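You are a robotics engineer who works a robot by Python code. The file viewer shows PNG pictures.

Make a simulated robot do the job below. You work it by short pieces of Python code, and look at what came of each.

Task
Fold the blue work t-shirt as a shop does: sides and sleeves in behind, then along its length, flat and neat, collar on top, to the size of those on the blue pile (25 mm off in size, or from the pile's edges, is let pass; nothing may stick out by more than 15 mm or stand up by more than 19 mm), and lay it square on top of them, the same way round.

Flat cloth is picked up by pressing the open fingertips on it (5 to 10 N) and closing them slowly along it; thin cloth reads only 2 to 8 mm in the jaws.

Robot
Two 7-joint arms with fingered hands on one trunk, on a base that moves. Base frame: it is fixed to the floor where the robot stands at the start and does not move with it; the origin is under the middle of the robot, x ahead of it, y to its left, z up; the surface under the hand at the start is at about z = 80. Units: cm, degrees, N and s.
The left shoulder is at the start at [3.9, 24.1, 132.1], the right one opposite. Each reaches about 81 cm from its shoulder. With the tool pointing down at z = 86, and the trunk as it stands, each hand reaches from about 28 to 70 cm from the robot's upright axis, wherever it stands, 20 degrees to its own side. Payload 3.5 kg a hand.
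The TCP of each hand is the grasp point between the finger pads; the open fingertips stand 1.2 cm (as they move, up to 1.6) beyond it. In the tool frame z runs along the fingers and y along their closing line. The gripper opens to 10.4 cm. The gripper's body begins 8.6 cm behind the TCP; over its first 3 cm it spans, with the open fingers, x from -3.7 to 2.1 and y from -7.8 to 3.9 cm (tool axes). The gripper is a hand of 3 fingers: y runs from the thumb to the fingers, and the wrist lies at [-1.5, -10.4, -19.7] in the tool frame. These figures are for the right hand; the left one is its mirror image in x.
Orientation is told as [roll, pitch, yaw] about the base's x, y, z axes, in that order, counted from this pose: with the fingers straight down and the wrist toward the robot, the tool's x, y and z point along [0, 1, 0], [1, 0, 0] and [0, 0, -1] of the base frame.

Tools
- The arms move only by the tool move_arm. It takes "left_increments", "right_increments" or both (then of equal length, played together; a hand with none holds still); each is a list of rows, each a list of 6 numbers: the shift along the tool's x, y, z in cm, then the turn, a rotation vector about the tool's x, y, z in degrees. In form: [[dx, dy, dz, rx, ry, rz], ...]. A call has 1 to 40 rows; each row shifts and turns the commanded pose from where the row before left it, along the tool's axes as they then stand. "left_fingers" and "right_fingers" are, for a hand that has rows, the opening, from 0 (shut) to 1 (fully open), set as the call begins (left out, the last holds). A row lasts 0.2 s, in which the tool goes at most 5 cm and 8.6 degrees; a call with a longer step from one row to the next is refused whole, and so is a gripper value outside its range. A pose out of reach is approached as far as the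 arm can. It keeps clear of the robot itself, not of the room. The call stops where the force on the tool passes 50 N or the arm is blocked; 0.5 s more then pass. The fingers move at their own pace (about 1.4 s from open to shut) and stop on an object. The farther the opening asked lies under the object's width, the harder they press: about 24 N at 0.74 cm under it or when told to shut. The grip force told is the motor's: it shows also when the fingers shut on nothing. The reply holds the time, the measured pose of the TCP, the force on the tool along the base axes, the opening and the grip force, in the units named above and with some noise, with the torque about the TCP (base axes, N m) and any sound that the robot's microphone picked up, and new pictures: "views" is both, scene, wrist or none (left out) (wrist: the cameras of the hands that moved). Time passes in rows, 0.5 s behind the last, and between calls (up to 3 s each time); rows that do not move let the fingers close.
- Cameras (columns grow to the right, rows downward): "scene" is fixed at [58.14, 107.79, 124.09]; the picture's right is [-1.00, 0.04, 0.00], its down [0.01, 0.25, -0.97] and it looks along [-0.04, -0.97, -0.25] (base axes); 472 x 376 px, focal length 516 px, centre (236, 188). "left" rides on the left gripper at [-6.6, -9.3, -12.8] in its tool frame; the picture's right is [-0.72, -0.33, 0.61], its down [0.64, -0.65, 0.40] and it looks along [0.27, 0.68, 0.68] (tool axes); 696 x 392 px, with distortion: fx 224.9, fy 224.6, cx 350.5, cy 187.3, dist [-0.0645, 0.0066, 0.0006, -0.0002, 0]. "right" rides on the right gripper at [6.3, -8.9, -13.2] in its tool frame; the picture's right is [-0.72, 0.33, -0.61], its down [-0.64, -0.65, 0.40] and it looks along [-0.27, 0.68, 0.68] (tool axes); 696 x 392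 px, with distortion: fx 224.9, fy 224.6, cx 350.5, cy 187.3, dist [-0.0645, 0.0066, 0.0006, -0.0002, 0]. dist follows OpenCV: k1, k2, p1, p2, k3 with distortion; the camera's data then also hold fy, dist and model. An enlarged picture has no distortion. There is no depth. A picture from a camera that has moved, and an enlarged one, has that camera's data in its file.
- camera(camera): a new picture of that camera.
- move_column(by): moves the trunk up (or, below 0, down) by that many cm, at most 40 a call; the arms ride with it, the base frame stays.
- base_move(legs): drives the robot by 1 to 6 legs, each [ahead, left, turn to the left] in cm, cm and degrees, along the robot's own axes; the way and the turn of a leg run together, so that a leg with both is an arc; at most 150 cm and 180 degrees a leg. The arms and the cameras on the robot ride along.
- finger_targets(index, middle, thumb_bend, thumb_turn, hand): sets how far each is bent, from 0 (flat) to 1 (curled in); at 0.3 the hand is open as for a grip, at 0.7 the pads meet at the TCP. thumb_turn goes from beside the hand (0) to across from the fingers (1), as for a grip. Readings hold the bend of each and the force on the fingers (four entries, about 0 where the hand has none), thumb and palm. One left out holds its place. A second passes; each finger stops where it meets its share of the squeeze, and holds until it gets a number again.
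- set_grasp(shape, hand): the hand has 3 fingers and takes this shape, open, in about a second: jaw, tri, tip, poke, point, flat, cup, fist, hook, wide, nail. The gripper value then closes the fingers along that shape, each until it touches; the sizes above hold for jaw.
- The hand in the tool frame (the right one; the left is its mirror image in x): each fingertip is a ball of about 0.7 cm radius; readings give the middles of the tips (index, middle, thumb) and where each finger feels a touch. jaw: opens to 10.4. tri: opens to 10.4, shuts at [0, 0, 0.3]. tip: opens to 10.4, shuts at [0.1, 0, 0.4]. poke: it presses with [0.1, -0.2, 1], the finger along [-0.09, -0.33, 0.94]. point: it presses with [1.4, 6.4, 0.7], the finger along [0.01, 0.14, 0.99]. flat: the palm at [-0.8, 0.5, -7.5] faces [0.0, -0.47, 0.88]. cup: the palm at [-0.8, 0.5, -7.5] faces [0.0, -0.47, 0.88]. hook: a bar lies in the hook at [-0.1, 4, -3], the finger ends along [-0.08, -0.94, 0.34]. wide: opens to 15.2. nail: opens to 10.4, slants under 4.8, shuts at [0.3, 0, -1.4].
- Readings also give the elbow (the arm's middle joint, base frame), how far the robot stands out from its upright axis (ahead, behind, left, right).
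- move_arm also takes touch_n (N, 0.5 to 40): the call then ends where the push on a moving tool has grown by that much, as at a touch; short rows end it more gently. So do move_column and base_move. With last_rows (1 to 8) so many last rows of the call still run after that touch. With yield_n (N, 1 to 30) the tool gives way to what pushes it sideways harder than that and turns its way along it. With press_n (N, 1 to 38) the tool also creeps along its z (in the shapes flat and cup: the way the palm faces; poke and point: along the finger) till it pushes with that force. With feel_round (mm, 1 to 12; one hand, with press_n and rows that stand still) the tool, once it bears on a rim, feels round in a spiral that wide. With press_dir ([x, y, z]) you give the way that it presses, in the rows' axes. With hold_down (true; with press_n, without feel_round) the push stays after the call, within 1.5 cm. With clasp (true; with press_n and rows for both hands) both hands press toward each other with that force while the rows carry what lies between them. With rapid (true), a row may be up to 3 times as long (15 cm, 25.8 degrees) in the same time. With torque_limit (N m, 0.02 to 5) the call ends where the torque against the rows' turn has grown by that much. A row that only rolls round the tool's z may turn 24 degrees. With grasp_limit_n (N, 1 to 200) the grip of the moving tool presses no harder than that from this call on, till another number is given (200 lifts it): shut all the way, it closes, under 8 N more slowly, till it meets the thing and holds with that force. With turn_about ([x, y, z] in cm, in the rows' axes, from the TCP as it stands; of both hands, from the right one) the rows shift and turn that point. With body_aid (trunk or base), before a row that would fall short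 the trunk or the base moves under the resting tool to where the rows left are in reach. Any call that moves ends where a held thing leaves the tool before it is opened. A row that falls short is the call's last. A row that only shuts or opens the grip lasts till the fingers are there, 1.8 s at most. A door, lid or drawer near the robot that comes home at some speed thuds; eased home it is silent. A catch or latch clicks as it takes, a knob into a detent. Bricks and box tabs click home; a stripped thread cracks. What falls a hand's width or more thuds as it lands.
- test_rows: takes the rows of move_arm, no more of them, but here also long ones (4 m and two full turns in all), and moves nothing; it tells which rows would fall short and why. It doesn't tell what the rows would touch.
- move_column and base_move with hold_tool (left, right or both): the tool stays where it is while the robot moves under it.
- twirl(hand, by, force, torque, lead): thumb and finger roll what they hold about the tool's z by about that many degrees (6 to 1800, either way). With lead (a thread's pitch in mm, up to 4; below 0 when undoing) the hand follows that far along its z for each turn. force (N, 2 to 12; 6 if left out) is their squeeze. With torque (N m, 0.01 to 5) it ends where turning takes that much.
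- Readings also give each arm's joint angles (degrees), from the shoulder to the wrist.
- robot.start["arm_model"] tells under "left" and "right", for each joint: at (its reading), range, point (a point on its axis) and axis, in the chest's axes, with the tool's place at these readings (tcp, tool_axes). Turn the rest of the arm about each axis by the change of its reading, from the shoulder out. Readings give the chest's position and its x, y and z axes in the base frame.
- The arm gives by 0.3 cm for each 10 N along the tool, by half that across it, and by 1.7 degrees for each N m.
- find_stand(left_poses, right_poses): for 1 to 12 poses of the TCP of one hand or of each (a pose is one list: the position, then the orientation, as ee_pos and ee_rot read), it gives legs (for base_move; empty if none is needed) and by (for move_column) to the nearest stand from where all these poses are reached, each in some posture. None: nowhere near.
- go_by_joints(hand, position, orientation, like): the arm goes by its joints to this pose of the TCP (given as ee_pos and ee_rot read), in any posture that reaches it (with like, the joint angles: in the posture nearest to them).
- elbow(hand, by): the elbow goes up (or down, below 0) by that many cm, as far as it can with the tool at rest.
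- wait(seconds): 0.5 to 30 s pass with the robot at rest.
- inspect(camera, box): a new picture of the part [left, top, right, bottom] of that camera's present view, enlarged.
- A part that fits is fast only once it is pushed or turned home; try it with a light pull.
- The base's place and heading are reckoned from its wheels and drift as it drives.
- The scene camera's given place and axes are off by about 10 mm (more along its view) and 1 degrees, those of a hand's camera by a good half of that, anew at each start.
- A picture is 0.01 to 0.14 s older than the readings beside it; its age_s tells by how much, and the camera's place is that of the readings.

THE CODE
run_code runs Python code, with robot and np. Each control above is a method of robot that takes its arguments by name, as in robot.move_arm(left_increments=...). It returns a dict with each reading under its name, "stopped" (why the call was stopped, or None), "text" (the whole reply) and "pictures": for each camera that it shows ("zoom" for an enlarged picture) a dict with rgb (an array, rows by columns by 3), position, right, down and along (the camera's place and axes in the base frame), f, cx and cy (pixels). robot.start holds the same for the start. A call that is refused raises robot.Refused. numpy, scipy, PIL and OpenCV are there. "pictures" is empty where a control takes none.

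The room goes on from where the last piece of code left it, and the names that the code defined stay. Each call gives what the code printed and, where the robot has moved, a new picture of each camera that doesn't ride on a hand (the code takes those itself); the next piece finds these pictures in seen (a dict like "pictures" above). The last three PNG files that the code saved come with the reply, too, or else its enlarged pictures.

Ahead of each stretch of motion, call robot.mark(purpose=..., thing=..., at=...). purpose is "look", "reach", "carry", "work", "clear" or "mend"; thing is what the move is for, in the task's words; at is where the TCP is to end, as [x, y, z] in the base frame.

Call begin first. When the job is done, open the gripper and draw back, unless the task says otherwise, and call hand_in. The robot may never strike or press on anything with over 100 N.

Request:
begin()

```text
The code runs in /workdir/runs/start0.
t: 0.0
left_ee_pos: [37.23, 17.12, 105.18]
left_ee_rot: [0.0, 0.0, 0.0]
left_ft_force: [0.0, 0.0, 0.0]
left_moment: [0.0, 0.0, 0.0]
left_grip_width: 10.36
left_gripper_force: 0.0
left_shape: jaw
left_bend: [0.3, 0.3, 0.3, 0.97]
left_finger forces: [0.0, 0.1, 0.1, 0.0, 0.0, 0.1]
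left_fingertips: [[-0.6, 5.75, 0.25], [1.08, 5.92, 0.4], [0.06, -5.85, 0.16]]
left_joint angles: [12.6, 7.7, -17.8, 141.6, -1.6, -113.2, 18.6]
left_elbow: [11.6, 27.19, 103.0]
right_ee_pos: [45.89, -11.32, 112.29]
right_ee_rot: [0.0, 0.0, -0.1]
right_ft_force: [0.0, 0.0, 0.0]
right_moment: [0.0, 0.0, 0.0]
right_grip_width: 10.36
right_gripper_force: 0.1
right_shape: jaw
right_bend: [0.3, 0.3, 0.3, 0.97]
right_finger forces: [0.1, 0.1, 0.1, 0.0, 0.0, 0.1]
right_fingertips: [[0.63, 5.86, 0.3], [-1.01, 5.96, 0.38], [0.02, -5.9, 0.21]]
right_joint angles: [49.2, 18.3, -39.4, 121.3, 22.1, -115.2, 48.5]
right_elbow: [26.5, -31.8, 113.5]
trunk travel left (down, up): [-41.7, 33.7]
robot x, y, heading: [-0.12, 0.07, -0.0]
stands out: [54.0, 24.0, 33.0, 39.0]
chest position: [1.92, 0.0, 132.25]
chest axes: [[0.9986, 0.0, -0.0533], [0.0, 1.0, 0.0], [0.0533, 0.0, 0.9986]]
at 0 s; pictures: scene
```

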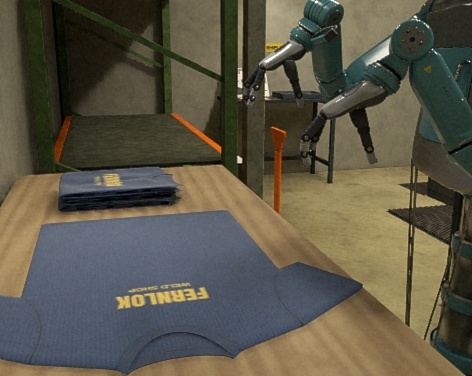

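```python
import numpy as np, json
from PIL import Image
print(robot.start.keys())
print(robot.start['arm_model'])
P={}
for c in ['scene','left','right']:
    r=robot.camera(camera=c)
    p=r['pictures'][c]
    P[c]=p
    print(c,{k:v for k,v in p.items() if k!='rgb'})
    im=Image.fromarray(p['rgb']); im=im.resize((im.width*2,im.height*2),Image.LANCZOS); im.save(f'{c}0.png')
```

```text
dict_keys(['stopped', 'text', 't', 'left_ee_pos', 'left_ee_rot', 'left_ft_force', 'left_moment', 'left_grip_width', 'left_gripper_force', 'left_shape', 'left_bend', 'left_finger forces', 'left_fingertips', 'left_joint angles', 'left_elbow', 'right_ee_pos', 'right_ee_rot', 'right_ft_force', 'right_moment', 'right_grip_width', 'right_gripper_force', 'right_shape', 'right_bend', 'right_finger forces', 'right_fingertips', 'right_joint angles', 'right_elbow', 'trunk travel left (down, up)', 'robot x, y, heading', 'stands out', 'chest position', 'chest axes', 'pictures', 'arm_model'])
{'left': {'at': [12.64, 7.73, -17.77, 141.62, -1.65, -113.24, 18.61], 'range': [[-66.0, 170.0], [-23.0, 147.0], [-147.0, 147.0], [2.0, 144.0], [-164.0, 164.0], [-115.0, 115.0], [-172.0, 172.0]], 'point': [[2.0, 17.35, 0.0], [2.0, 24.05, 0.0], [3.96, 25.27, -8.75], [11.24, 27.24, -28.68], [17.41, 24.19, -22.34], [25.22, 18.64, -6.01], [28.76, 18.63, -10.22]], 'axis': [[0.0, -1.0, 0.0], [0.9758, 0.0, 0.2189], [-0.2169, -0.1345, 0.9669], [-0.2698, -0.9436, -0.1918], [-0.4124, 0.2932, -0.8625], [-0.2446, -0.9477, -0.2052], [-0.6436, 0.0004, 0.7653]], 'slides': [False, False, False, False, False, False, False], 'tcp': [36.7, 17.12, -25.15], 'tool_axes': [[0.0004, 1.0, -0.0002], [0.9986, -0.0004, 0.0535], [0.0535, -0.0002, -0.9986]]}, 'right': {'at': [49.22, 18.32, -39.36, 121.33, 22.11, -115.18, 48.5], 'range': [[-66.0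, 170.0], [-23.0, 147.0], [-147.0, 147.0], [2.0, 144.0], [-164.0, 164.0], [-115.0, 115.0], [-172.0, 172.0]], 'point': [[2.0, -17.35, 0.0], [2.0, -24.05, 0.0], [8.5, -26.9, -5.61], [25.56, -31.8, -17.4], [29.97, -25.64, -11.9], [33.5, -12.81, 1.57], [37.04, -12.81, -2.65]], 'axis': [[0.0, -1.0, 0.0], [-0.6532, 0.0, -0.7572], [0.7188, -0.3143, -0.6201], [0.2303, -0.734, 0.6389], [0.1866, 0.6777, 0.7113], [0.5728, -0.6633, 0.4816], [0.6429, -0.001, -0.7659]], 'slides': [False, False, False, False, False, False, False], 'tcp': [44.97, -11.32, -17.58], 'tool_axes': [[0.0013, 1.0, -0.0002], [0.9986, -0.0013, 0.0525], [0.0525, -0.0003, -0.9986]]}}
scene {'position': array([ 58.14, 107.79, 124.09]), 'right': array([-0.9991,  0.0417,  0.    ]), 'down': array([ 0.0103,  0.2457, -0.9693]), 'along': array([-0.0405, -0.9684, -0.2459]), 'f': 516.5, 'cx': 236.0, 'cy': 188.0, 'age_s': 0.119}
left {'position': array([ 28.03,  10.42, 117.91]), 'right': array([-0.3262, -0.7188, -0.614 ]), 'down': array([-0.6521,  0.6413, -0.4043]), 'along': array([ 0.6844,  0.2685, -0.6779]), 'f': 224.9, 'cx': 350.5, 'cy': 187.3, 'fy': 224.6, 'dist': array([-0.0645,  0.0066,  0.0006, -0.0002,  0.    ]), 'model': 'radial', 'age_s': 0.033}
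right {'position': array([ 37.02,  -4.99, 125.47]), 'right': array([ 0.3259, -0.7194,  0.6134]), 'down': array([-0.6537, -0.6403, -0.4035]), 'along': array([ 0.683 , -0.2695, -0.679 ]), 'f': 224.9, 'cx': 350.5, 'cy': 187.3, 'fy': 224.6, 'dist': array([-0.0645,  0.0066,  0.0006, -0.0002,  0.    ]), 'model': 'radial', 'age_s': 0.047}
at 0 s; pictures: scene0.png, left0.png, right0.png
```

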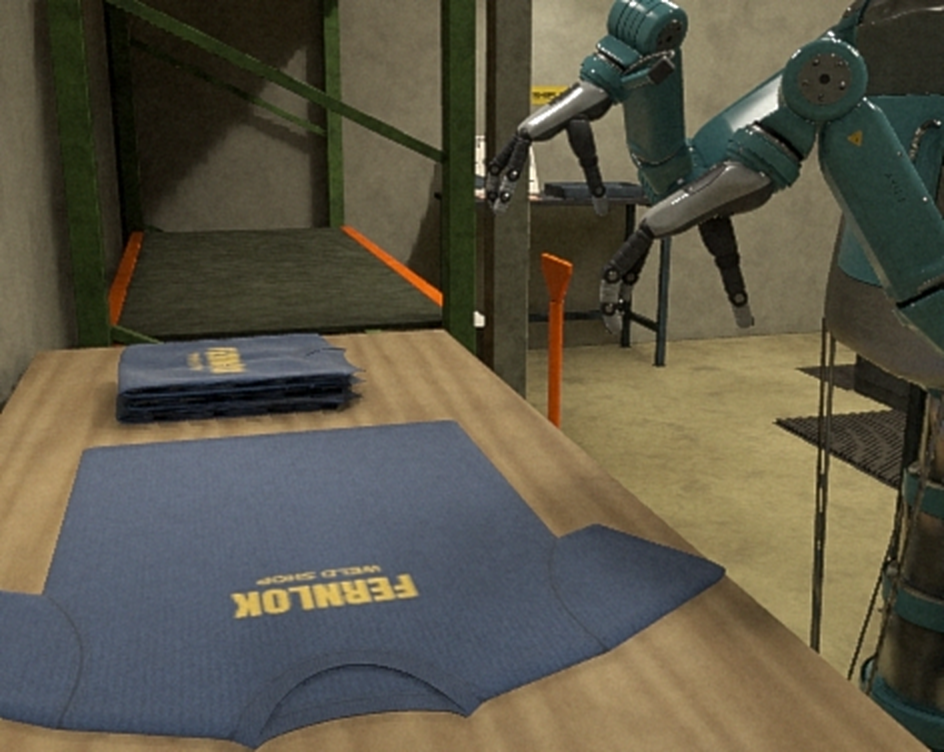

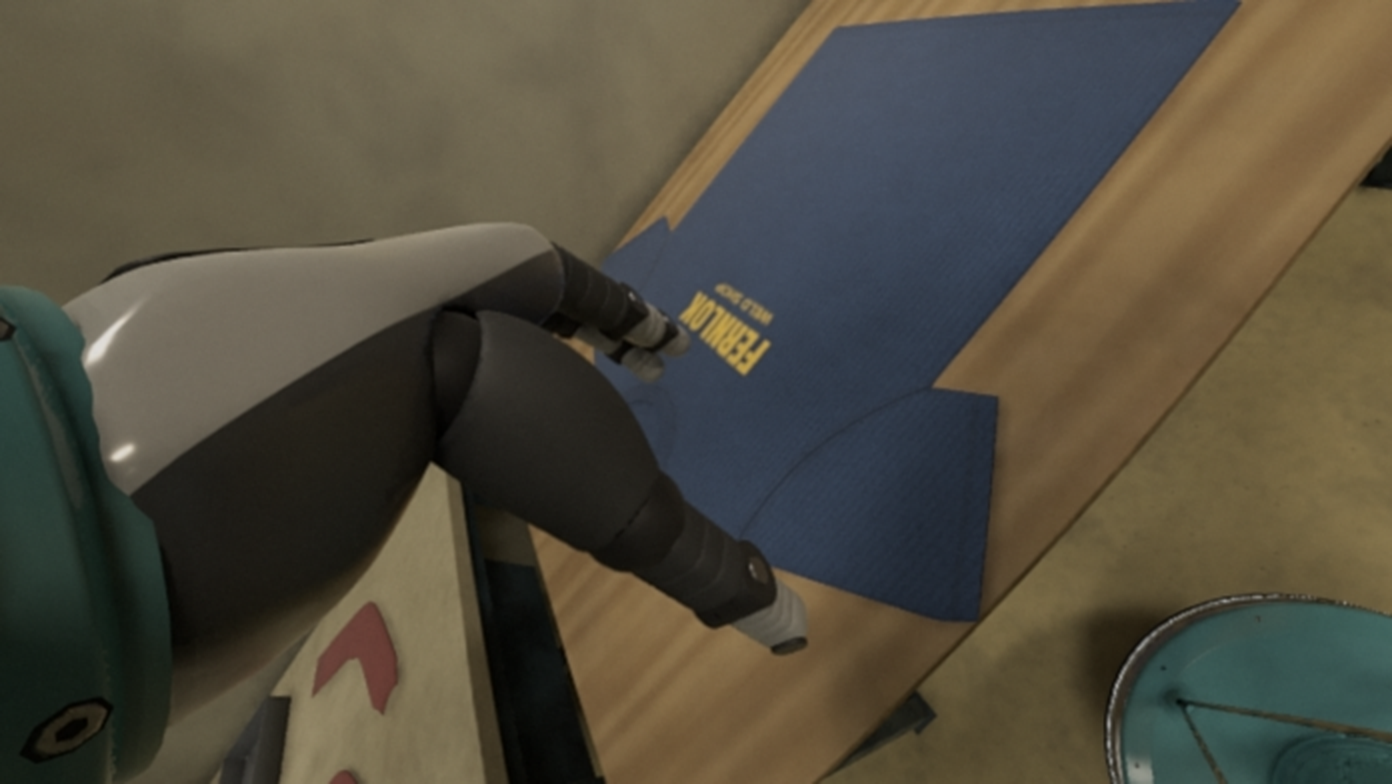

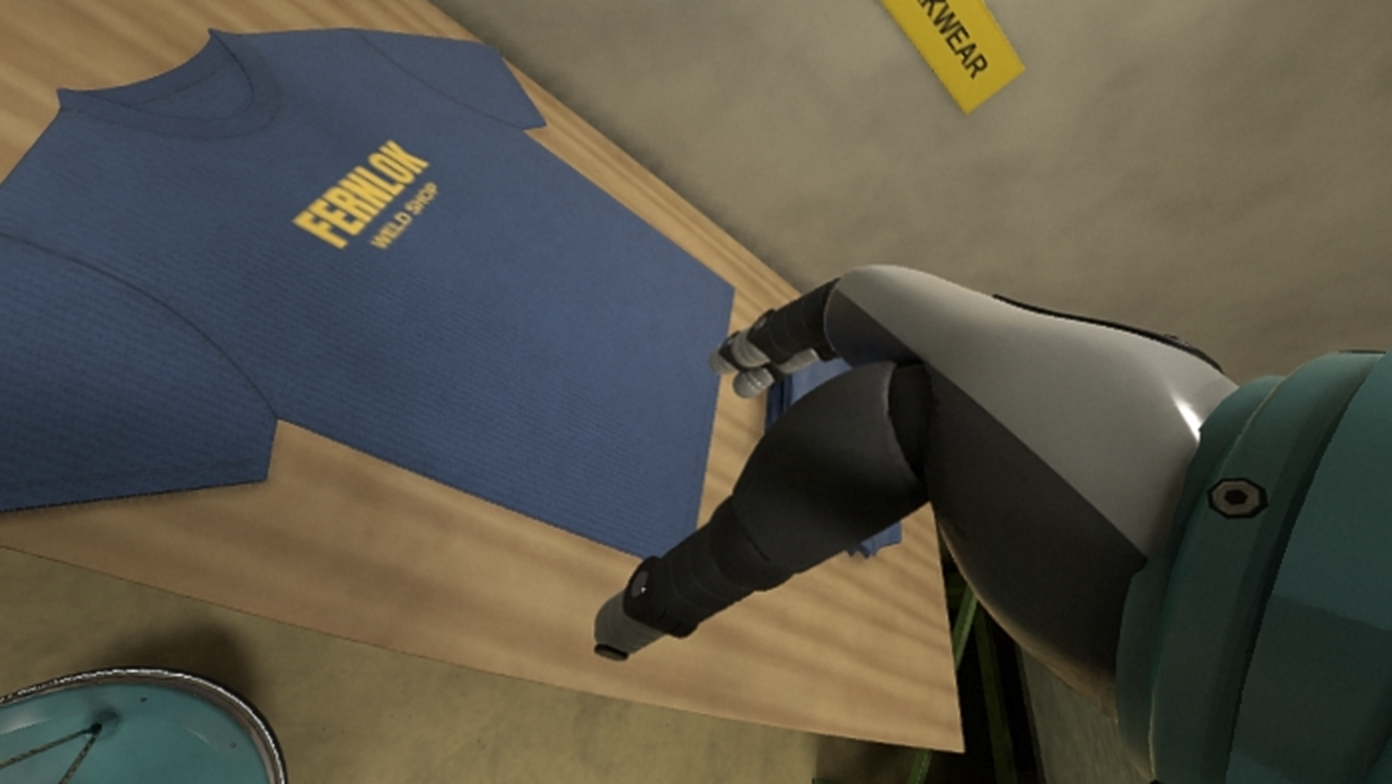

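```python
import cv2
from PIL import ImageDraw
def proj(p,X):
    X=np.asarray(X,float); d=X-p['position']
    x=d@p['right']; y=d@p['down']; z=d@p['along']
    z=np.where(z<1e-3,np.nan,z)
    x=x/z; y=y/z
    if 'dist' in p and p['dist'] is not None:
        k1,k2,p1,p2,k3=p['dist']; r2=x*x+y*y
        r2=np.where(r2>5.5,np.nan,r2)
        f=1+k1*r2+k2*r2**2+k3*r2**3
        x,y=x*f+2*p1*x*y+p2*(r2+2*x*x), y*f+p1*(r2+2*y*y)+2*p2*x*y
    return np.stack([p['f']*x+p['cx'],p.get('fy',p['f'])*y+p['cy']],-1)
def ray(p,u,v):
    x=(u-p['cx'])/p['f']; y=(v-p['cy'])/p.get('fy',p['f'])
    if 'dist' in p and p['dist'] is not None:
        K=np.eye(3)
        o=cv2.undistortPointsIter(np.array([[[x,y]]],float),K,np.array(p['dist'],float),None,None,(3,100,1e-10))
        x,y=o[0,0]
    d=p['along']+x*p['right']+y*p['down']
    return d/np.linalg.norm(d)
def onz(p,u,v,z):
    d=ray(p,u,v); t=(z-p['position'][2])/d[2]; return p['position']+t*d
def tri(obs):
    A=np.zeros((3,3)); b=np.zeros(3)
    for p,u,v in obs:
        d=ray(p,u,v); M=np.eye(3)-np.outer(d,d); A+=M; b+=M@p['position']
    X=np.linalg.solve(A,b)
    return X,[np.round(proj(p,X)-[u,v],1).tolist() for p,u,v in obs]
def top(p,z,xr=(15,110),yr=(-75,65),s=8,grid=True,name=None,step=10):
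    xs=np.arange(xr[1],xr[0],-1/s); ys=np.arange(yr[1],yr[0],-1/s)
    X,Y=np.meshgrid(xs,ys,indexing='ij')
    uv=proj(p,np.stack([X,Y,np.full_like(X,z)],-1))
    uv=np.nan_to_num(uv,nan=-10).astype(np.float32)
    im=cv2.remap(p['rgb'],uv[...,0]-0.5,uv[...,1]-0.5,cv2.INTER_CUBIC)
    im=Image.fromarray(im)
    if grid:
        d=ImageDraw.Draw(im,'RGBA')
        for x in range(int(np.ceil(xr[0]/step))*step,int(xr[1])+1,step):
            r=(xr[1]-x)*s; d.line([(0,r),(im.width,r)],fill=(255,255,255,70)); d.text((2,r+1),str(x),fill=(255,255,0,255))
        for y in range(int(np.ceil(yr[0]/step))*step,int(yr[1])+1,step):
            c=(yr[1]-y)*s; d.line([(c,0),(c,im.height)],fill=(255,255,255,70)); d.text((c+2,2),str(y),fill=(255,255,0,255))
    if name: im.save(name)
    return im
S,L,R=P['scene'],P['left'],P['right']
pts={'hem far':[(S,84,449),(L,836,28),(R,735,289)],
'hem near':[(S,455,420),(L,1241,3)],
'armpit near':[(S,557,537),(L,933,387),(R,277,419)],
'sleeve near low':[(S,595,524),(L,998,397),(R,268,481)],
'sleeve near top':[(S,726,571),(L,978,621)],
'armpit far':[(S,42,595),(L,670,232),(R,524,130)],
'sleeve far low':[(L,666,216),(R,547,125)],
'neck near':[(S,470,716),(R,58,89)],
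'neck far':[(S,255,748),(R,210,29)]}
for k,o in pts.items():
    o=[(p,u/2,v/2) for p,u,v in o]
    X,e=tri(o); print(k,X.round(1),e,[onz(p,u,v,80).round(1)[:2].tolist() for p,u,v in o])
for c in P: top(P[c],80,name=f'top_{c}.png')
```

```text
hem far [102.7 -21.2  81.7] [[1.1, 1.4], [-1.6, -0.2], [0.8, 0.6]] [[105.2, -27.8], [105.3, -22.8], [105.2, -21.5]]
hem near [ 54.7 -31.2  82.4] [[0.1, 0.1], [-0.1, -0.2]] [[54.5, -39.4], [56.5, -34.0]]
armpit near [45.8  7.5 81.4] [[-3.6, -1.4], [-1.4, 1.6], [-3.2, 4.2]] [[44.7, 4.9], [46.6, 7.0], [46.9, 8.1]]
sleeve near low [41.8  4.6 81.7] [[-5.4, -1.4], [-0.4, 2.1], [-6.0, 5.2]] [[40.0, 1.4], [42.6, 4.1], [42.9, 4.9]]
sleeve near top [30.2 15.6 80.8] [[-3.9, -0.6], [2.2, 6.2]] [[28.9, 14.1], [30.9, 15.4]]
armpit far [94.3 18.8 81.3] [[-0.9, -1.3], [-0.4, 0.3], [-0.4, 1.2]] [[95.0, 16.6], [96.6, 18.9], [96.6, 19.8]]
sleeve far low [98.6 17.8 81.8] [[-0.8, -0.2], [-0.1, 1.0]] [[101.6, 17.9], [101.5, 19.0]]
neck near [56.1 39.6 81. ] [[-4.7, -1.4], [-5.9, 1.3]] [[55.4, 38.5], [57.4, 40.6]]
neck far [71.2 42.9 81. ] [[-3.4, -2.0], [-2.6, 1.3]] [[71.0, 41.9], [72.7, 44.2]]
at 0 s; pictures: top_scene.png, top_left.png, top_right.png
```

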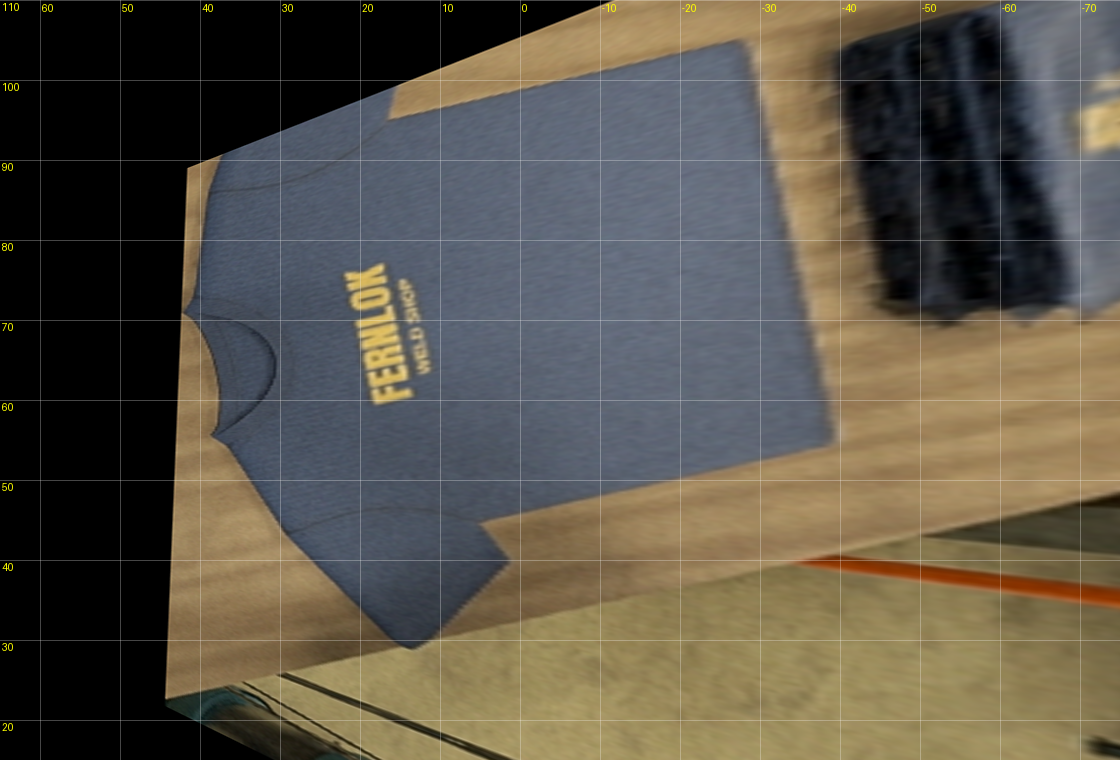

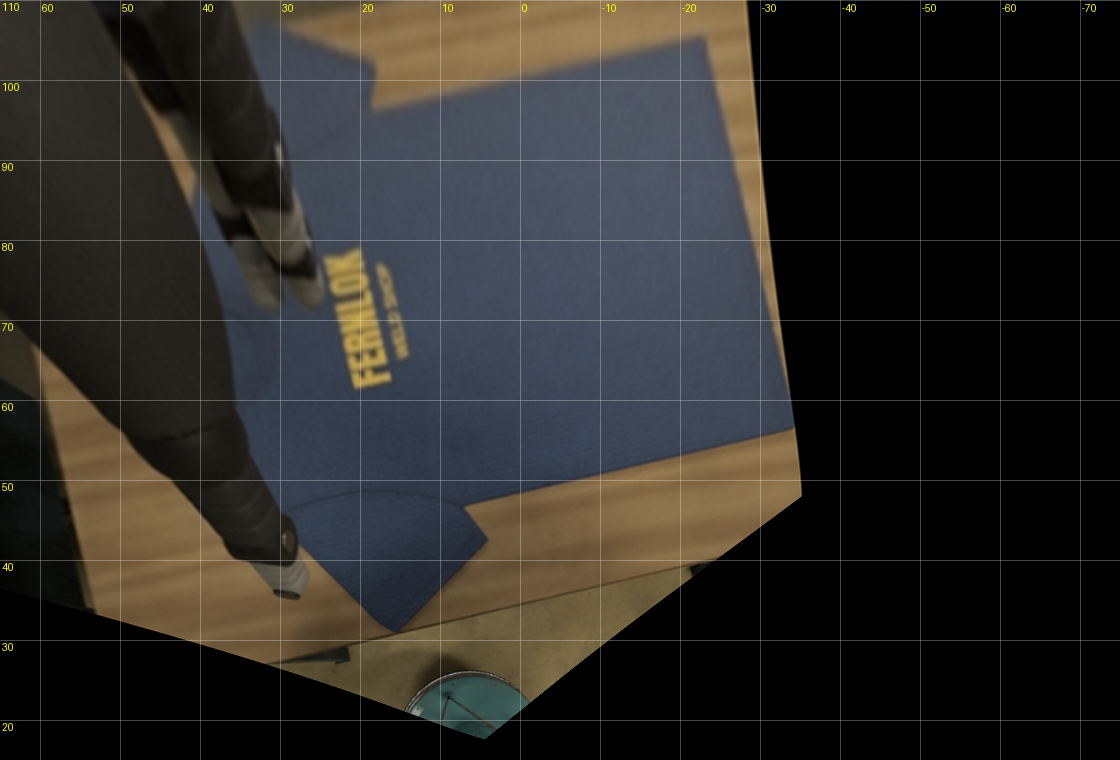

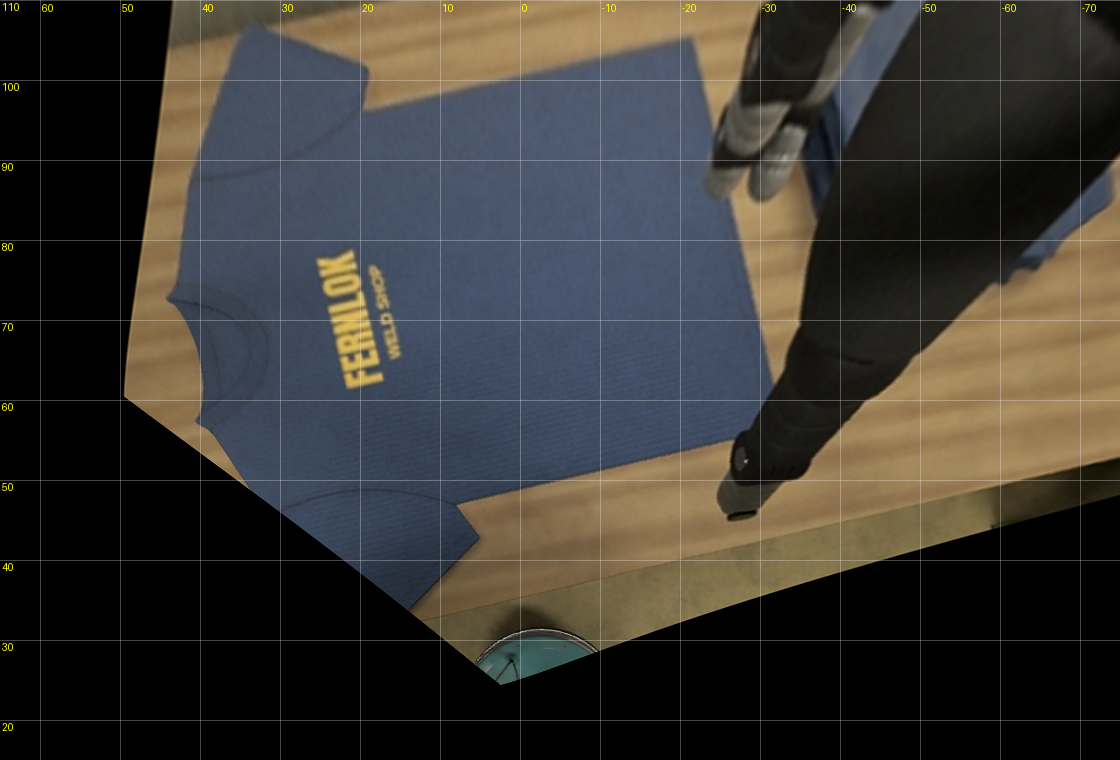

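```python
Z={}
r=robot.inspect(camera='scene',box=[45,150,195,230]); Z['pile']=r['pictures']['zoom']
print({k:v for k,v in Z['pile'].items() if k!='rgb'},Z['pile']['rgb'].shape)
Image.fromarray(Z['pile']['rgb']).save('z1.png')
r=robot.inspect(camera='right',box=[340,120,500,300]); Z['pileR']=r['pictures']['zoom']
Image.fromarray(Z['pileR']['rgb']).save('z2.png')
r=robot.inspect(camera='scene',box=[115,155,195,215]); Z['pile2']=r['pictures']['zoom']
Image.fromarray(Z['pile2']['rgb']).save('z3.png')
```

```text
{'position': array([ 58.14, 107.79, 124.09]), 'right': array([-0.9991,  0.0417,  0.    ]), 'down': array([ 0.0103,  0.2457, -0.9693]), 'along': array([-0.0405, -0.9684, -0.2459]), 'f': 1625.3, 'cx': 601.0, 'cy': 181.7, 'age_s': 0.119} (376, 472, 3)
at 0 s; pictures: z1.png, z2.png, z3.png
```

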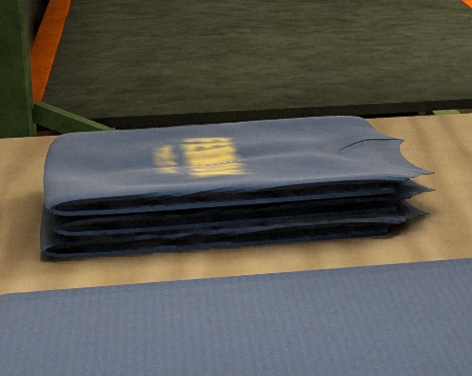

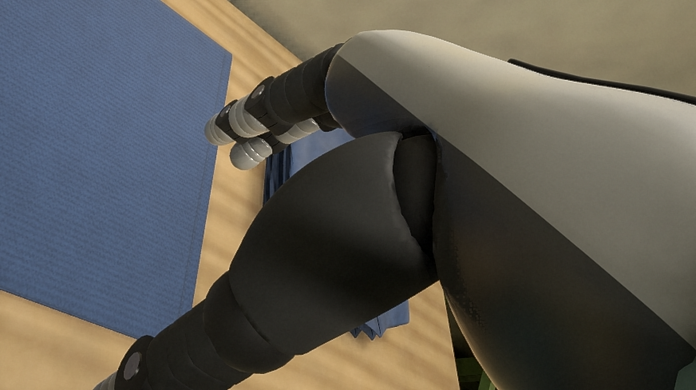

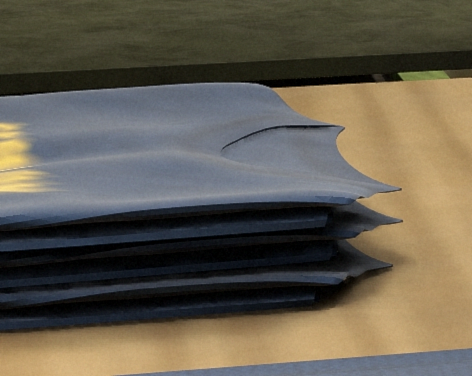

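```python
def zoom(cam,box,name=None,up=2):
    r=robot.inspect(camera=cam,box=box); p=r['pictures']['zoom']
    if name:
        im=Image.fromarray(p['rgb']); im.resize((im.width*up,im.height*up),Image.BICUBIC).save(name)
    return p
Z['a']=zoom('right',[405,240,485,295],'z1.png')
Z['b']=zoom('right',[360,160,440,225],'z2.png')
Z['c']=zoom('scene',[52,155,132,218],'z3.png')
for k in 'abc': print({k:v for k,v in Z[k].items() if k!='rgb'})
```

```text
{'position': array([ 37.02,  -4.99, 125.47]), 'right': array([ 0.3259, -0.7194,  0.6134]), 'down': array([-0.6537, -0.6403, -0.4035]), 'along': array([ 0.683 , -0.2695, -0.679 ]), 'f': 1487.2, 'cx': -295.9, 'cy': -351.5, 'age_s': 0.047}
{'position': array([ 37.02,  -4.99, 125.47]), 'right': array([ 0.3259, -0.7194,  0.6134]), 'down': array([-0.6537, -0.6403, -0.4035]), 'along': array([ 0.683 , -0.2695, -0.679 ]), 'f': 1330.0, 'cx': 52.3, 'cy': 163.4, 'age_s': 0.047}
{'position': array([ 58.14, 107.79, 124.09]), 'right': array([-0.9991,  0.0417,  0.    ]), 'down': array([ 0.0103,  0.2457, -0.9693]), 'along': array([-0.0405, -0.9684, -0.2459]), 'f': 3047.5, 'cx': 1085.6, 'cy': 196.8, 'age_s': 0.119}
at 0 s; pictures: z1.png, z2.png, z3.png
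```

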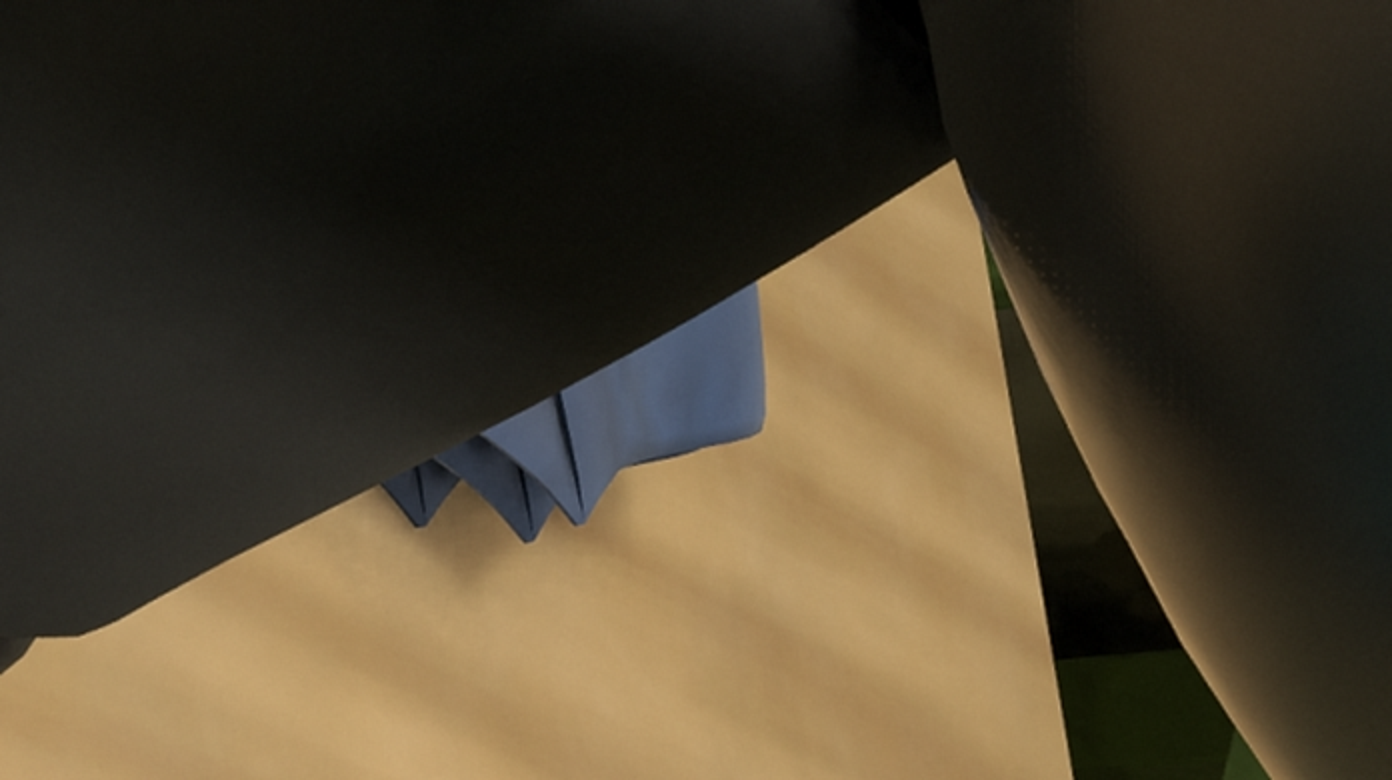

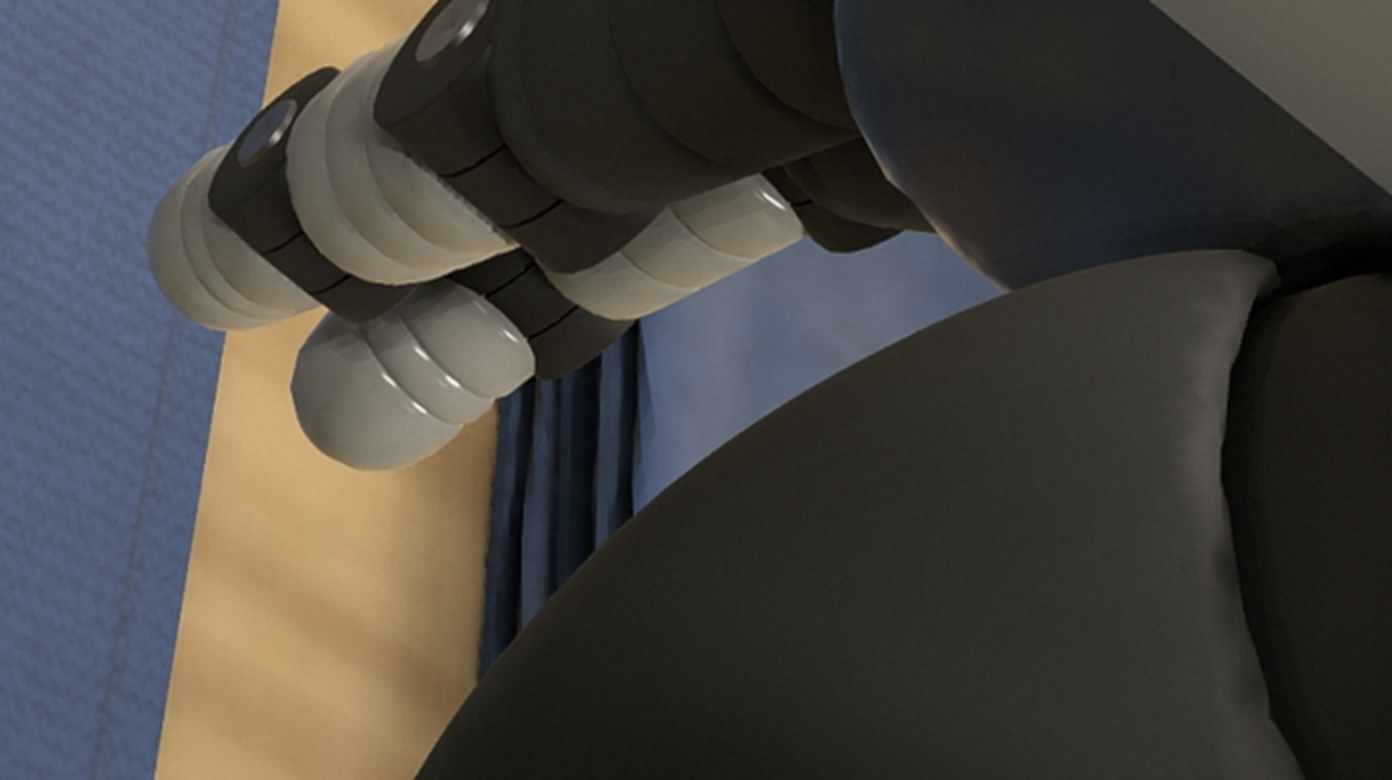

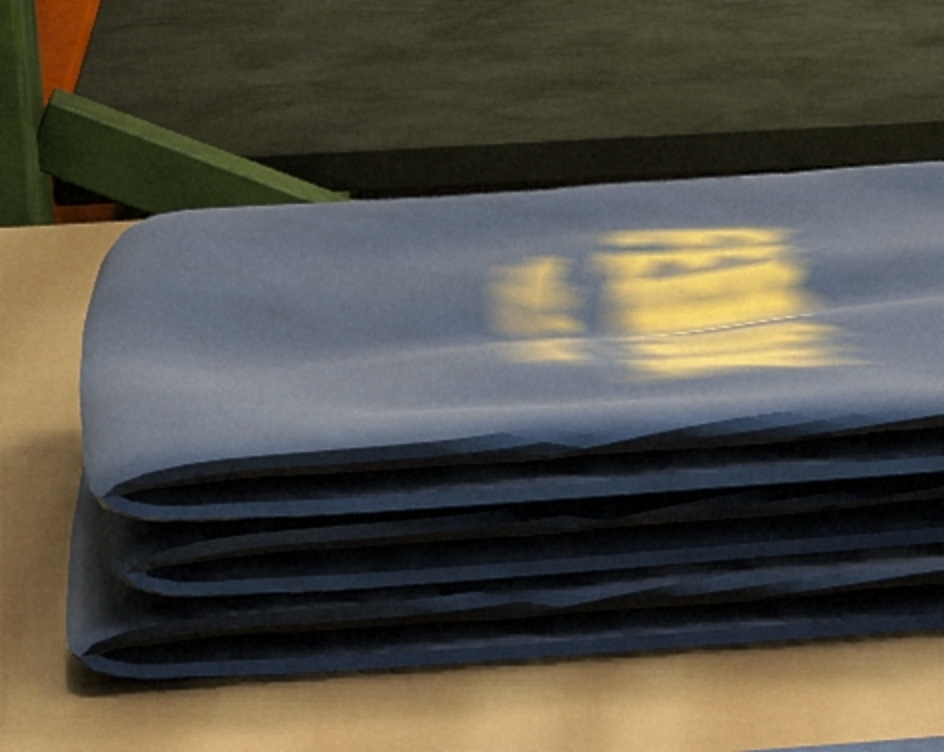

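```python
from scipy.optimize import least_squares
from scipy.spatial.transform import Rotation as Rot
def adj(p,d):
    q=dict(p); M=np.stack([p['right'],p['down'],p['along']],1)
    M2=M@Rot.from_rotvec(np.radians(d[3:6])).as_matrix()
    q['position']=p['position']+M@d[:3]; q['right'],q['down'],q['along']=M2.T
    return q
obs=[] # name, camkey, pic, u, v
for k,o in pts.items():
    for p,u,v in o: obs.append((k,'S' if p is S else 'L' if p is L else 'R',p,u/2,v/2))
obs+= [('tab corner','S',S,444/2,330/2),('tab corner','R',R,964/2,752/2),
       ('F top','S',S,411/2,574/2)][:2]
obs+= [('pile tipR','R',Z['a'],580/2,526/2),('pile tipR','S',Z['pile2'],345,127)]
names=sorted(set(o[0] for o in obs))
def res(x):
    C={'S':x[0:6],'L':x[6:12],'R':x[12:18]}; zt=x[18]
    X={n:x[19+3*i:22+3*i] for i,n in enumerate(names)}
    r=[]
    for n,c,p,u,v in obs:
        e=(proj(adj(p,C[c]),X[n])-[u,v])
        r+=list(e/(0.5 if p['f']<600 else 2))
    for n in names:
        if n=='tab corner': r.append((X[n][2]-zt+0.3)/0.1)
        elif not n.startswith('pile'): r.append((X[n][2]-zt)/0.1)
    r+=list(C['S']/[1,1,2,1,1,1])+list(C['L']/.6)+list(C['R']/.6)+[(zt-80.5)/1.0]
    return np.array(r)
x0=np.r_[np.zeros(18),80.5,np.concatenate([tri([(o[2],o[3],o[4]) for o in obs if o[0]==n])[0] for n in names])]
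sol=least_squares(res,x0); x=sol.x
print(sol.cost,x[:18].reshape(3,6).round(2),x[18])
CAL={'scene':x[0:6],'left':x[6:12],'right':x[12:18]}
Xs={n:x[19+3*i:22+3*i] for i,n in enumerate(names)}
for n in names: print(n,Xs[n].round(1))
th=np.arctan2(*(Xs['hem far']-Xs['hem near']+Xs['armpit far']-Xs['armpit near'])[1::-1]); print(np.degrees(th))
def T(X): # table coords: v (ahead), u (left)
    X=np.asarray(X); return np.array([X[0]*np.cos(th)+X[1]*np.sin(th),-X[0]*np.sin(th)+X[1]*np.cos(th),*X[2:]])
for n in names: print(n,T(Xs[n]).round(1))
zp=Xs['pile tipR'][2]
for z in [zp,zp+0.7]:
  print(z)
  print('R corner',T(onz(adj(Z['a'],CAL['right']),764/2,430/2,z)).round(1),T(onz(adj(Z['a'],CAL['right']),757/2,285/2,z)).round(1))
  print('L edge',T(onz(adj(Z['b'],CAL['right']),638/2,330/2,z)).round(1),T(onz(adj(Z['b'],CAL['right']),634/2,510/2,z)).round(1))
  print('tipL',T(onz(adj(Z['pile2'],CAL['scene']),402,189,z)).round(1),'L corner',T(onz(adj(Z['pile2'],CAL['scene']),355,201,z)).round(1))
  print('fold L',T(onz(adj(Z['c'],CAL['scene']),90/2,490/2,z-1)).round(1),'fold R',T(onz(adj(Z['c'],CAL['scene']),135/2,225/2,z-.5)).round(1))
print('L edge bottom',T(onz(adj(Z['b'],CAL['right']),490/2,500/2,x[18]+.3)).round(1), T(onz(adj(Z['c'],CAL['scene']),120/2,678/2,x[18]+.3)).round(1))
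```

```text
11.942800640043929 [[-0.7  -0.39  0.9  -0.64 -0.49 -0.36]
 [-0.28  0.23  0.27 -0.09  0.18 -0.43]
 [ 0.11  0.43 -0.19  0.03  0.16 -0.29]] 80.41713650754676
armpit far [95.3 19.2 80.4]
armpit near [46.4  7.4 80.4]
hem far [104.9 -21.9  80.4]
hem near [ 56.6 -33.4  80.4]
neck far [71.8 43.1 80.4]
neck near [56.6 39.5 80.4]
pile tipR [ 74.2 -61.8  84.1]
sleeve far low [100.4  18.4  80.4]
sleeve near low [42.5  4.4 80.5]
sleeve near top [31.  15.6 80.4]
tab corner [ 57.8 -95.9  80.1]
13.460912302623056
armpit far [97.2 -3.6 80.4]
armpit near [46.9 -3.6 80.4]
hem far [ 96.9 -45.7  80.4]
hem near [ 47.2 -45.6  80.4]
neck far [79.9 25.2 80.4]
neck near [64.3 25.3 80.4]
pile tipR [ 57.8 -77.4  84.1]
sleeve far low [101.9  -5.5  80.4]
sleeve near low [42.3 -5.6 80.5]
sleeve near top [33.8  7.9 80.4]
tab corner [  33.9 -106.7   80.1]
84.14915157282225
R corner [ 62.5 -85.7  84.1] [ 66.4 -86.3  84.1]
L edge [ 81.6 -56.9  84.1] [ 75.5 -57.   84.1]
tipL [ 57.  -62.8  84.1] L corner [ 59.7 -60.9  84.1]
fold L [ 93.3 -62.9  83.1] fold R [ 93.4 -90.1  83.6]
84.84915157282225
R corner [ 62.1 -84.5  84.8] [ 65.9 -85.   84.8]
L edge [ 80.8 -56.1  84.8] [ 74.8 -56.2  84.8]
tipL [ 57.4 -60.1  84.8] L corner [ 60.1 -58.3  84.8]
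fold L [ 93.1 -60.3  83.8] fold R [ 93.2 -87.   84.3]
L edge bottom [ 76.2 -55.   80.7] [ 92.4 -54.7  80.7]
at 0 s; pictures: none, as the robot has not moved
```

```python
TH=np.degrees(th)
def B(v,u,z=None):
    x=v*np.cos(th)-u*np.sin(th); y=v*np.sin(th)+u*np.cos(th)
    return np.array([x,y]) if z is None else np.array([x,y,z])
def pose(v,u,z,yaw=0,pitch=0,roll=0): return [*B(v,u,z).tolist(),roll,pitch,TH+yaw]
def fs(l,r):
    o=robot.find_stand(left_poses=l,right_poses=r); print(o['text'] if isinstance(o,dict) else o)
fs([pose(57.7,17.5,81.5),pose(64,17.5,105),pose(40,17.5,82),pose(66,17.5,81.5),pose(42,17.5,105)],[pose(57.7,-42.5,81.5),pose(64,-42.5,105),pose(40,-42.5,82),pose(66,-42.5,81.5),pose(42,-42.5,105)])
fs([pose(90,-60,87)],[pose(90,-80,87)])
fs([pose(90,-60,87,pitch=-15)],[pose(90,-80,87,pitch=-15)])
fs([pose(90,-60,87),pose(58,-60,120,pitch=-30)],[pose(90,-80,87),pose(58,-80,120,pitch=-30)])
fs([pose(62,-10,82,yaw=-90)],[pose(42,-10,82,yaw=-90)])
Z['d']=zoom('left',[380,260,696,392],'z1.png')
Z['e']=zoom('right',[0,0,170,110],'z2.png')
Z['f']=zoom('scene',[380,90,472,376],'z3.png')
```

```text
legs: [[0.0, 0.0, 15.0]]
by: -20.0
legs: [[37.5, -60.0, 0.0], [0.0, 0.0, 15.0]]
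by: -20.0
legs: [[37.5, -60.0, 0.0], [0.0, 0.0, 15.0]]
by: -20.0
legs: None
by: None
legs: []
by: -40.0
at 0 s; pictures: scene, z1.png, z2.png, z3.png
```

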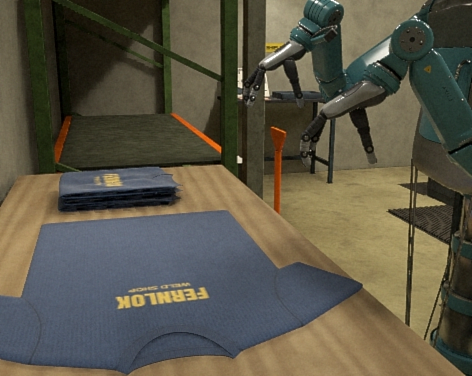

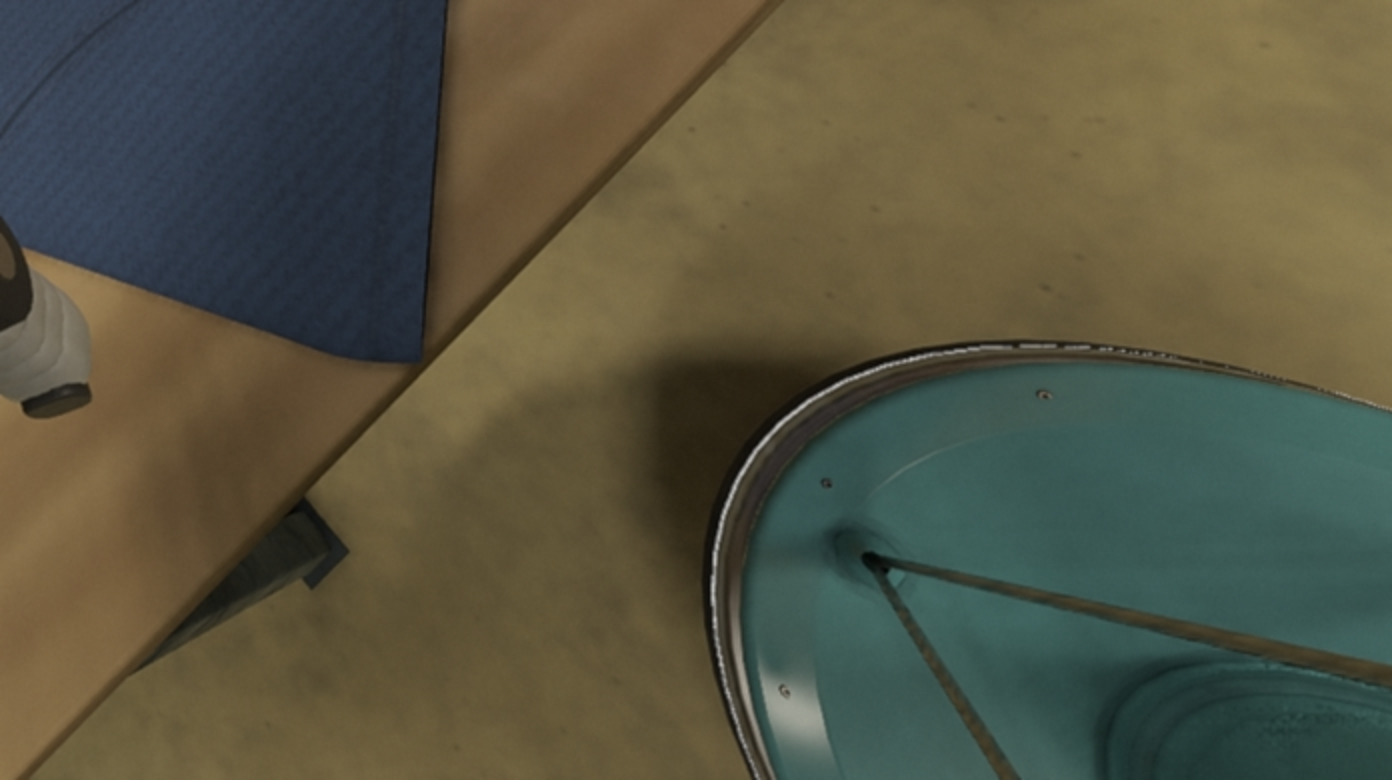

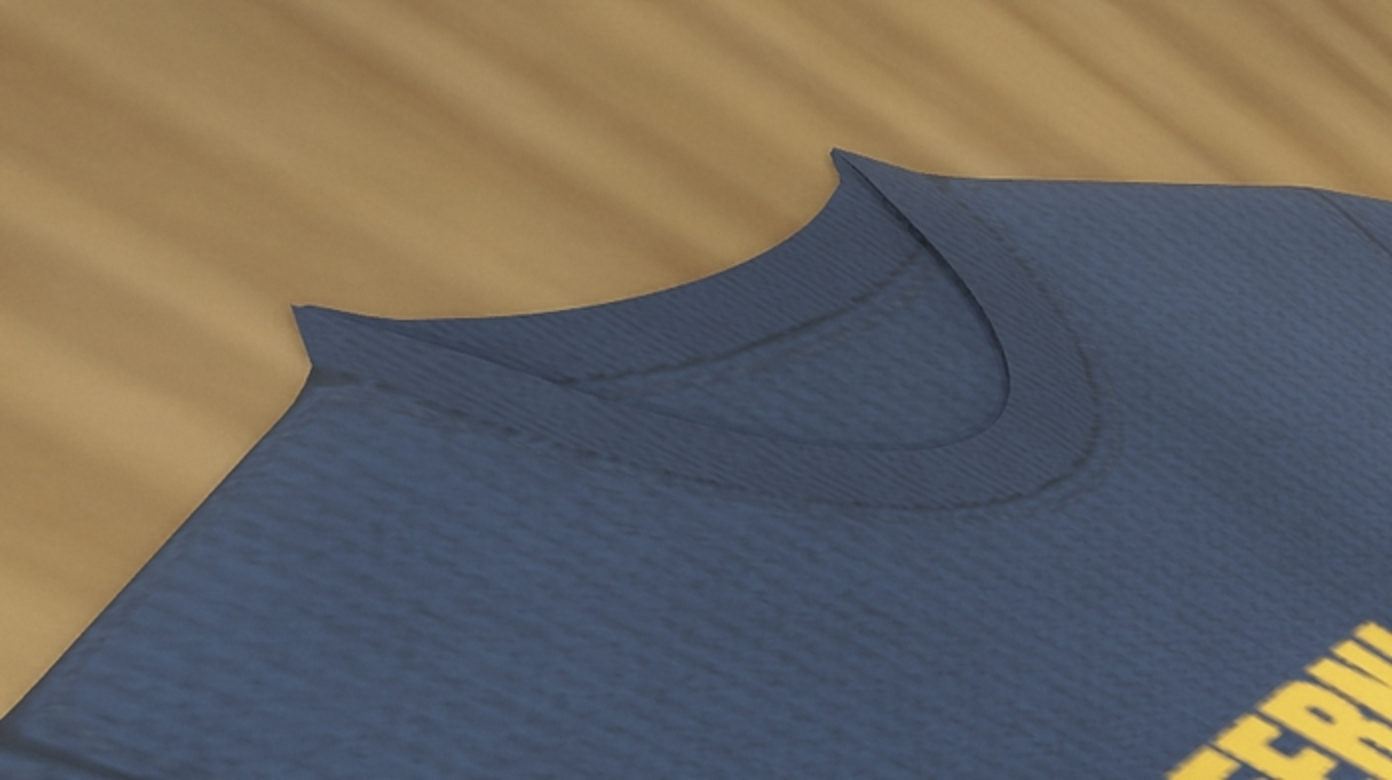

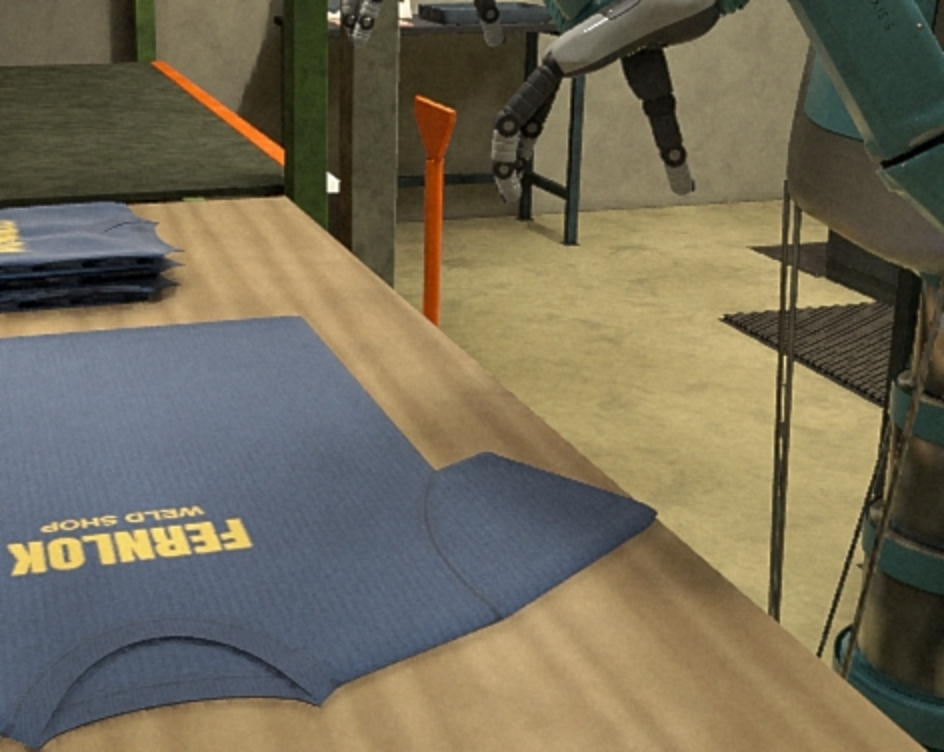

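```python
AM=robot.start['arm_model']
R0=np.array([[0,1,0],[1,0,0],[0,0,-1.]]).T
def Rm(rpy): return Rot.from_euler('xyz',rpy,degrees=True).as_matrix()@R0
def rpy_of(Rr): return Rot.from_matrix(Rr@R0.T).as_euler('xyz',degrees=True)
def fk(h,q,pts=False):
    m=AM[h]; Rr=np.eye(3); t=np.zeros(3); out=[]
    for i in range(7):
        a=np.array(m['axis'][i]); a/=np.linalg.norm(a); p=np.array(m['point'][i])
        out.append(Rr@p+t)
        Ri=Rot.from_rotvec(a*np.radians(q[i]-m['at'][i])).as_matrix()
        t=Rr@(p-Ri@p)+t; Rr=Rr@Ri
    res=(Rr@np.array(m['tcp'])+t,Rr@np.array(m['tool_axes']).T)
    return (*res,out) if pts else res
def chest(v,u,hd,dz):
    Rz=Rot.from_euler('z',TH+hd,degrees=True).as_matrix()
    return B(v,u,0)+Rz@np.array([2.04,-0.07,132.25+dz]), Rz@np.array(robot.start['chest axes']).T
def ik(h,ps,ch,q0=None):
    m=AM[h]; lo,hi=np.array(m['range']).T
    p=ch[1].T@(np.array(ps[:3])-ch[0]); Rt=ch[1].T@Rm(ps[3:])
    q0=np.clip(np.array(m['at'] if q0 is None else q0),lo+3.1,hi-3.1)
    def f(q):
        a,b=fk(h,q); return np.r_[a-p,np.degrees(Rot.from_matrix(b@Rt.T).as_rotvec())*.5,(q-q0)*0.001]
    s=least_squares(f,q0,bounds=(lo+1,hi-1),max_nfev=60)
    return s.x,np.linalg.norm(s.fun[:6])
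seq=[(57.7,81.5,0),(64,105,0),(38.5,82,0),(66.5,81.5,0),(42,106,0),(66.5,82,10)]
for v0,dz in [(4,0),(4,-10),(6,-5),(8,0),(2,-15),(0,-20),(2,-5)]:
    ch=chest(v0,-12.5,0,dz); q=None; o=[]
    for v,z,pt in seq:
        q,e=ik('left',pose(v,17.5,z,pitch=pt),ch,q); o.append((round(e,1),int(q[3]),int(q[5])))
    print(v0,dz,o)
```

```text
4 0 [(np.float64(0.0), 71, -50), (np.float64(0.0), 84, -85), (np.float64(0.0), 112, -52), (np.float64(0.0), 28, -35), (np.float64(0.0), 139, -106), (np.float64(1.2), 11, -38)]
4 -10 [(np.float64(0.0), 90, -70), (np.float64(0.0), 86, -99), (np.float64(0.0), 130, -66), (np.float64(0.0), 60, -58), (np.float64(0.0), 140, -113), (np.float64(0.0), 47, -63)]
6 -5 [(np.float64(0.0), 87, -62), (np.float64(0.0), 92, -95), (np.float64(0.0), 124, -60), (np.float64(0.0), 58, -53), (np.float64(0.9), 142, -93), (np.float64(0.0), 46, -57)]
8 0 [(np.float64(0.0), 82, -52), (np.float64(0.0), 96, -90), (np.float64(0.0), 117, -48), (np.float64(0.0), 53, -44), (np.float64(1.8), 142, -73), (np.float64(0.0), 42, -48)]
2 -15 [(np.float64(0.0), 90, -77), (np.float64(0.0), 78, -101), (np.float64(0.0), 134, -78), (np.float64(0.0), 60, -64), (np.float64(0.0), 134, -113), (np.float64(0.0), 44, -66)]
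0 -20 [(np.float64(0.0), 89, -84), (np.float64(0.0), 66, -101), (np.float64(0.0), 135, -81), (np.float64(0.0), 57, -66), (np.float64(0.0), 125, -113), (np.float64(0.0), 37, -67)]
2 -5 [(np.float64(0.0), 75, -59), (np.float64(0.0), 79, -89), (np.float64(0.0), 118, -60), (np.float64(0.0), 36, -44), (np.float64(0.0), 137, -110), (np.float64(0.8), 11, -44)]
at 0 s; pictures: none, as the robot has not moved
```

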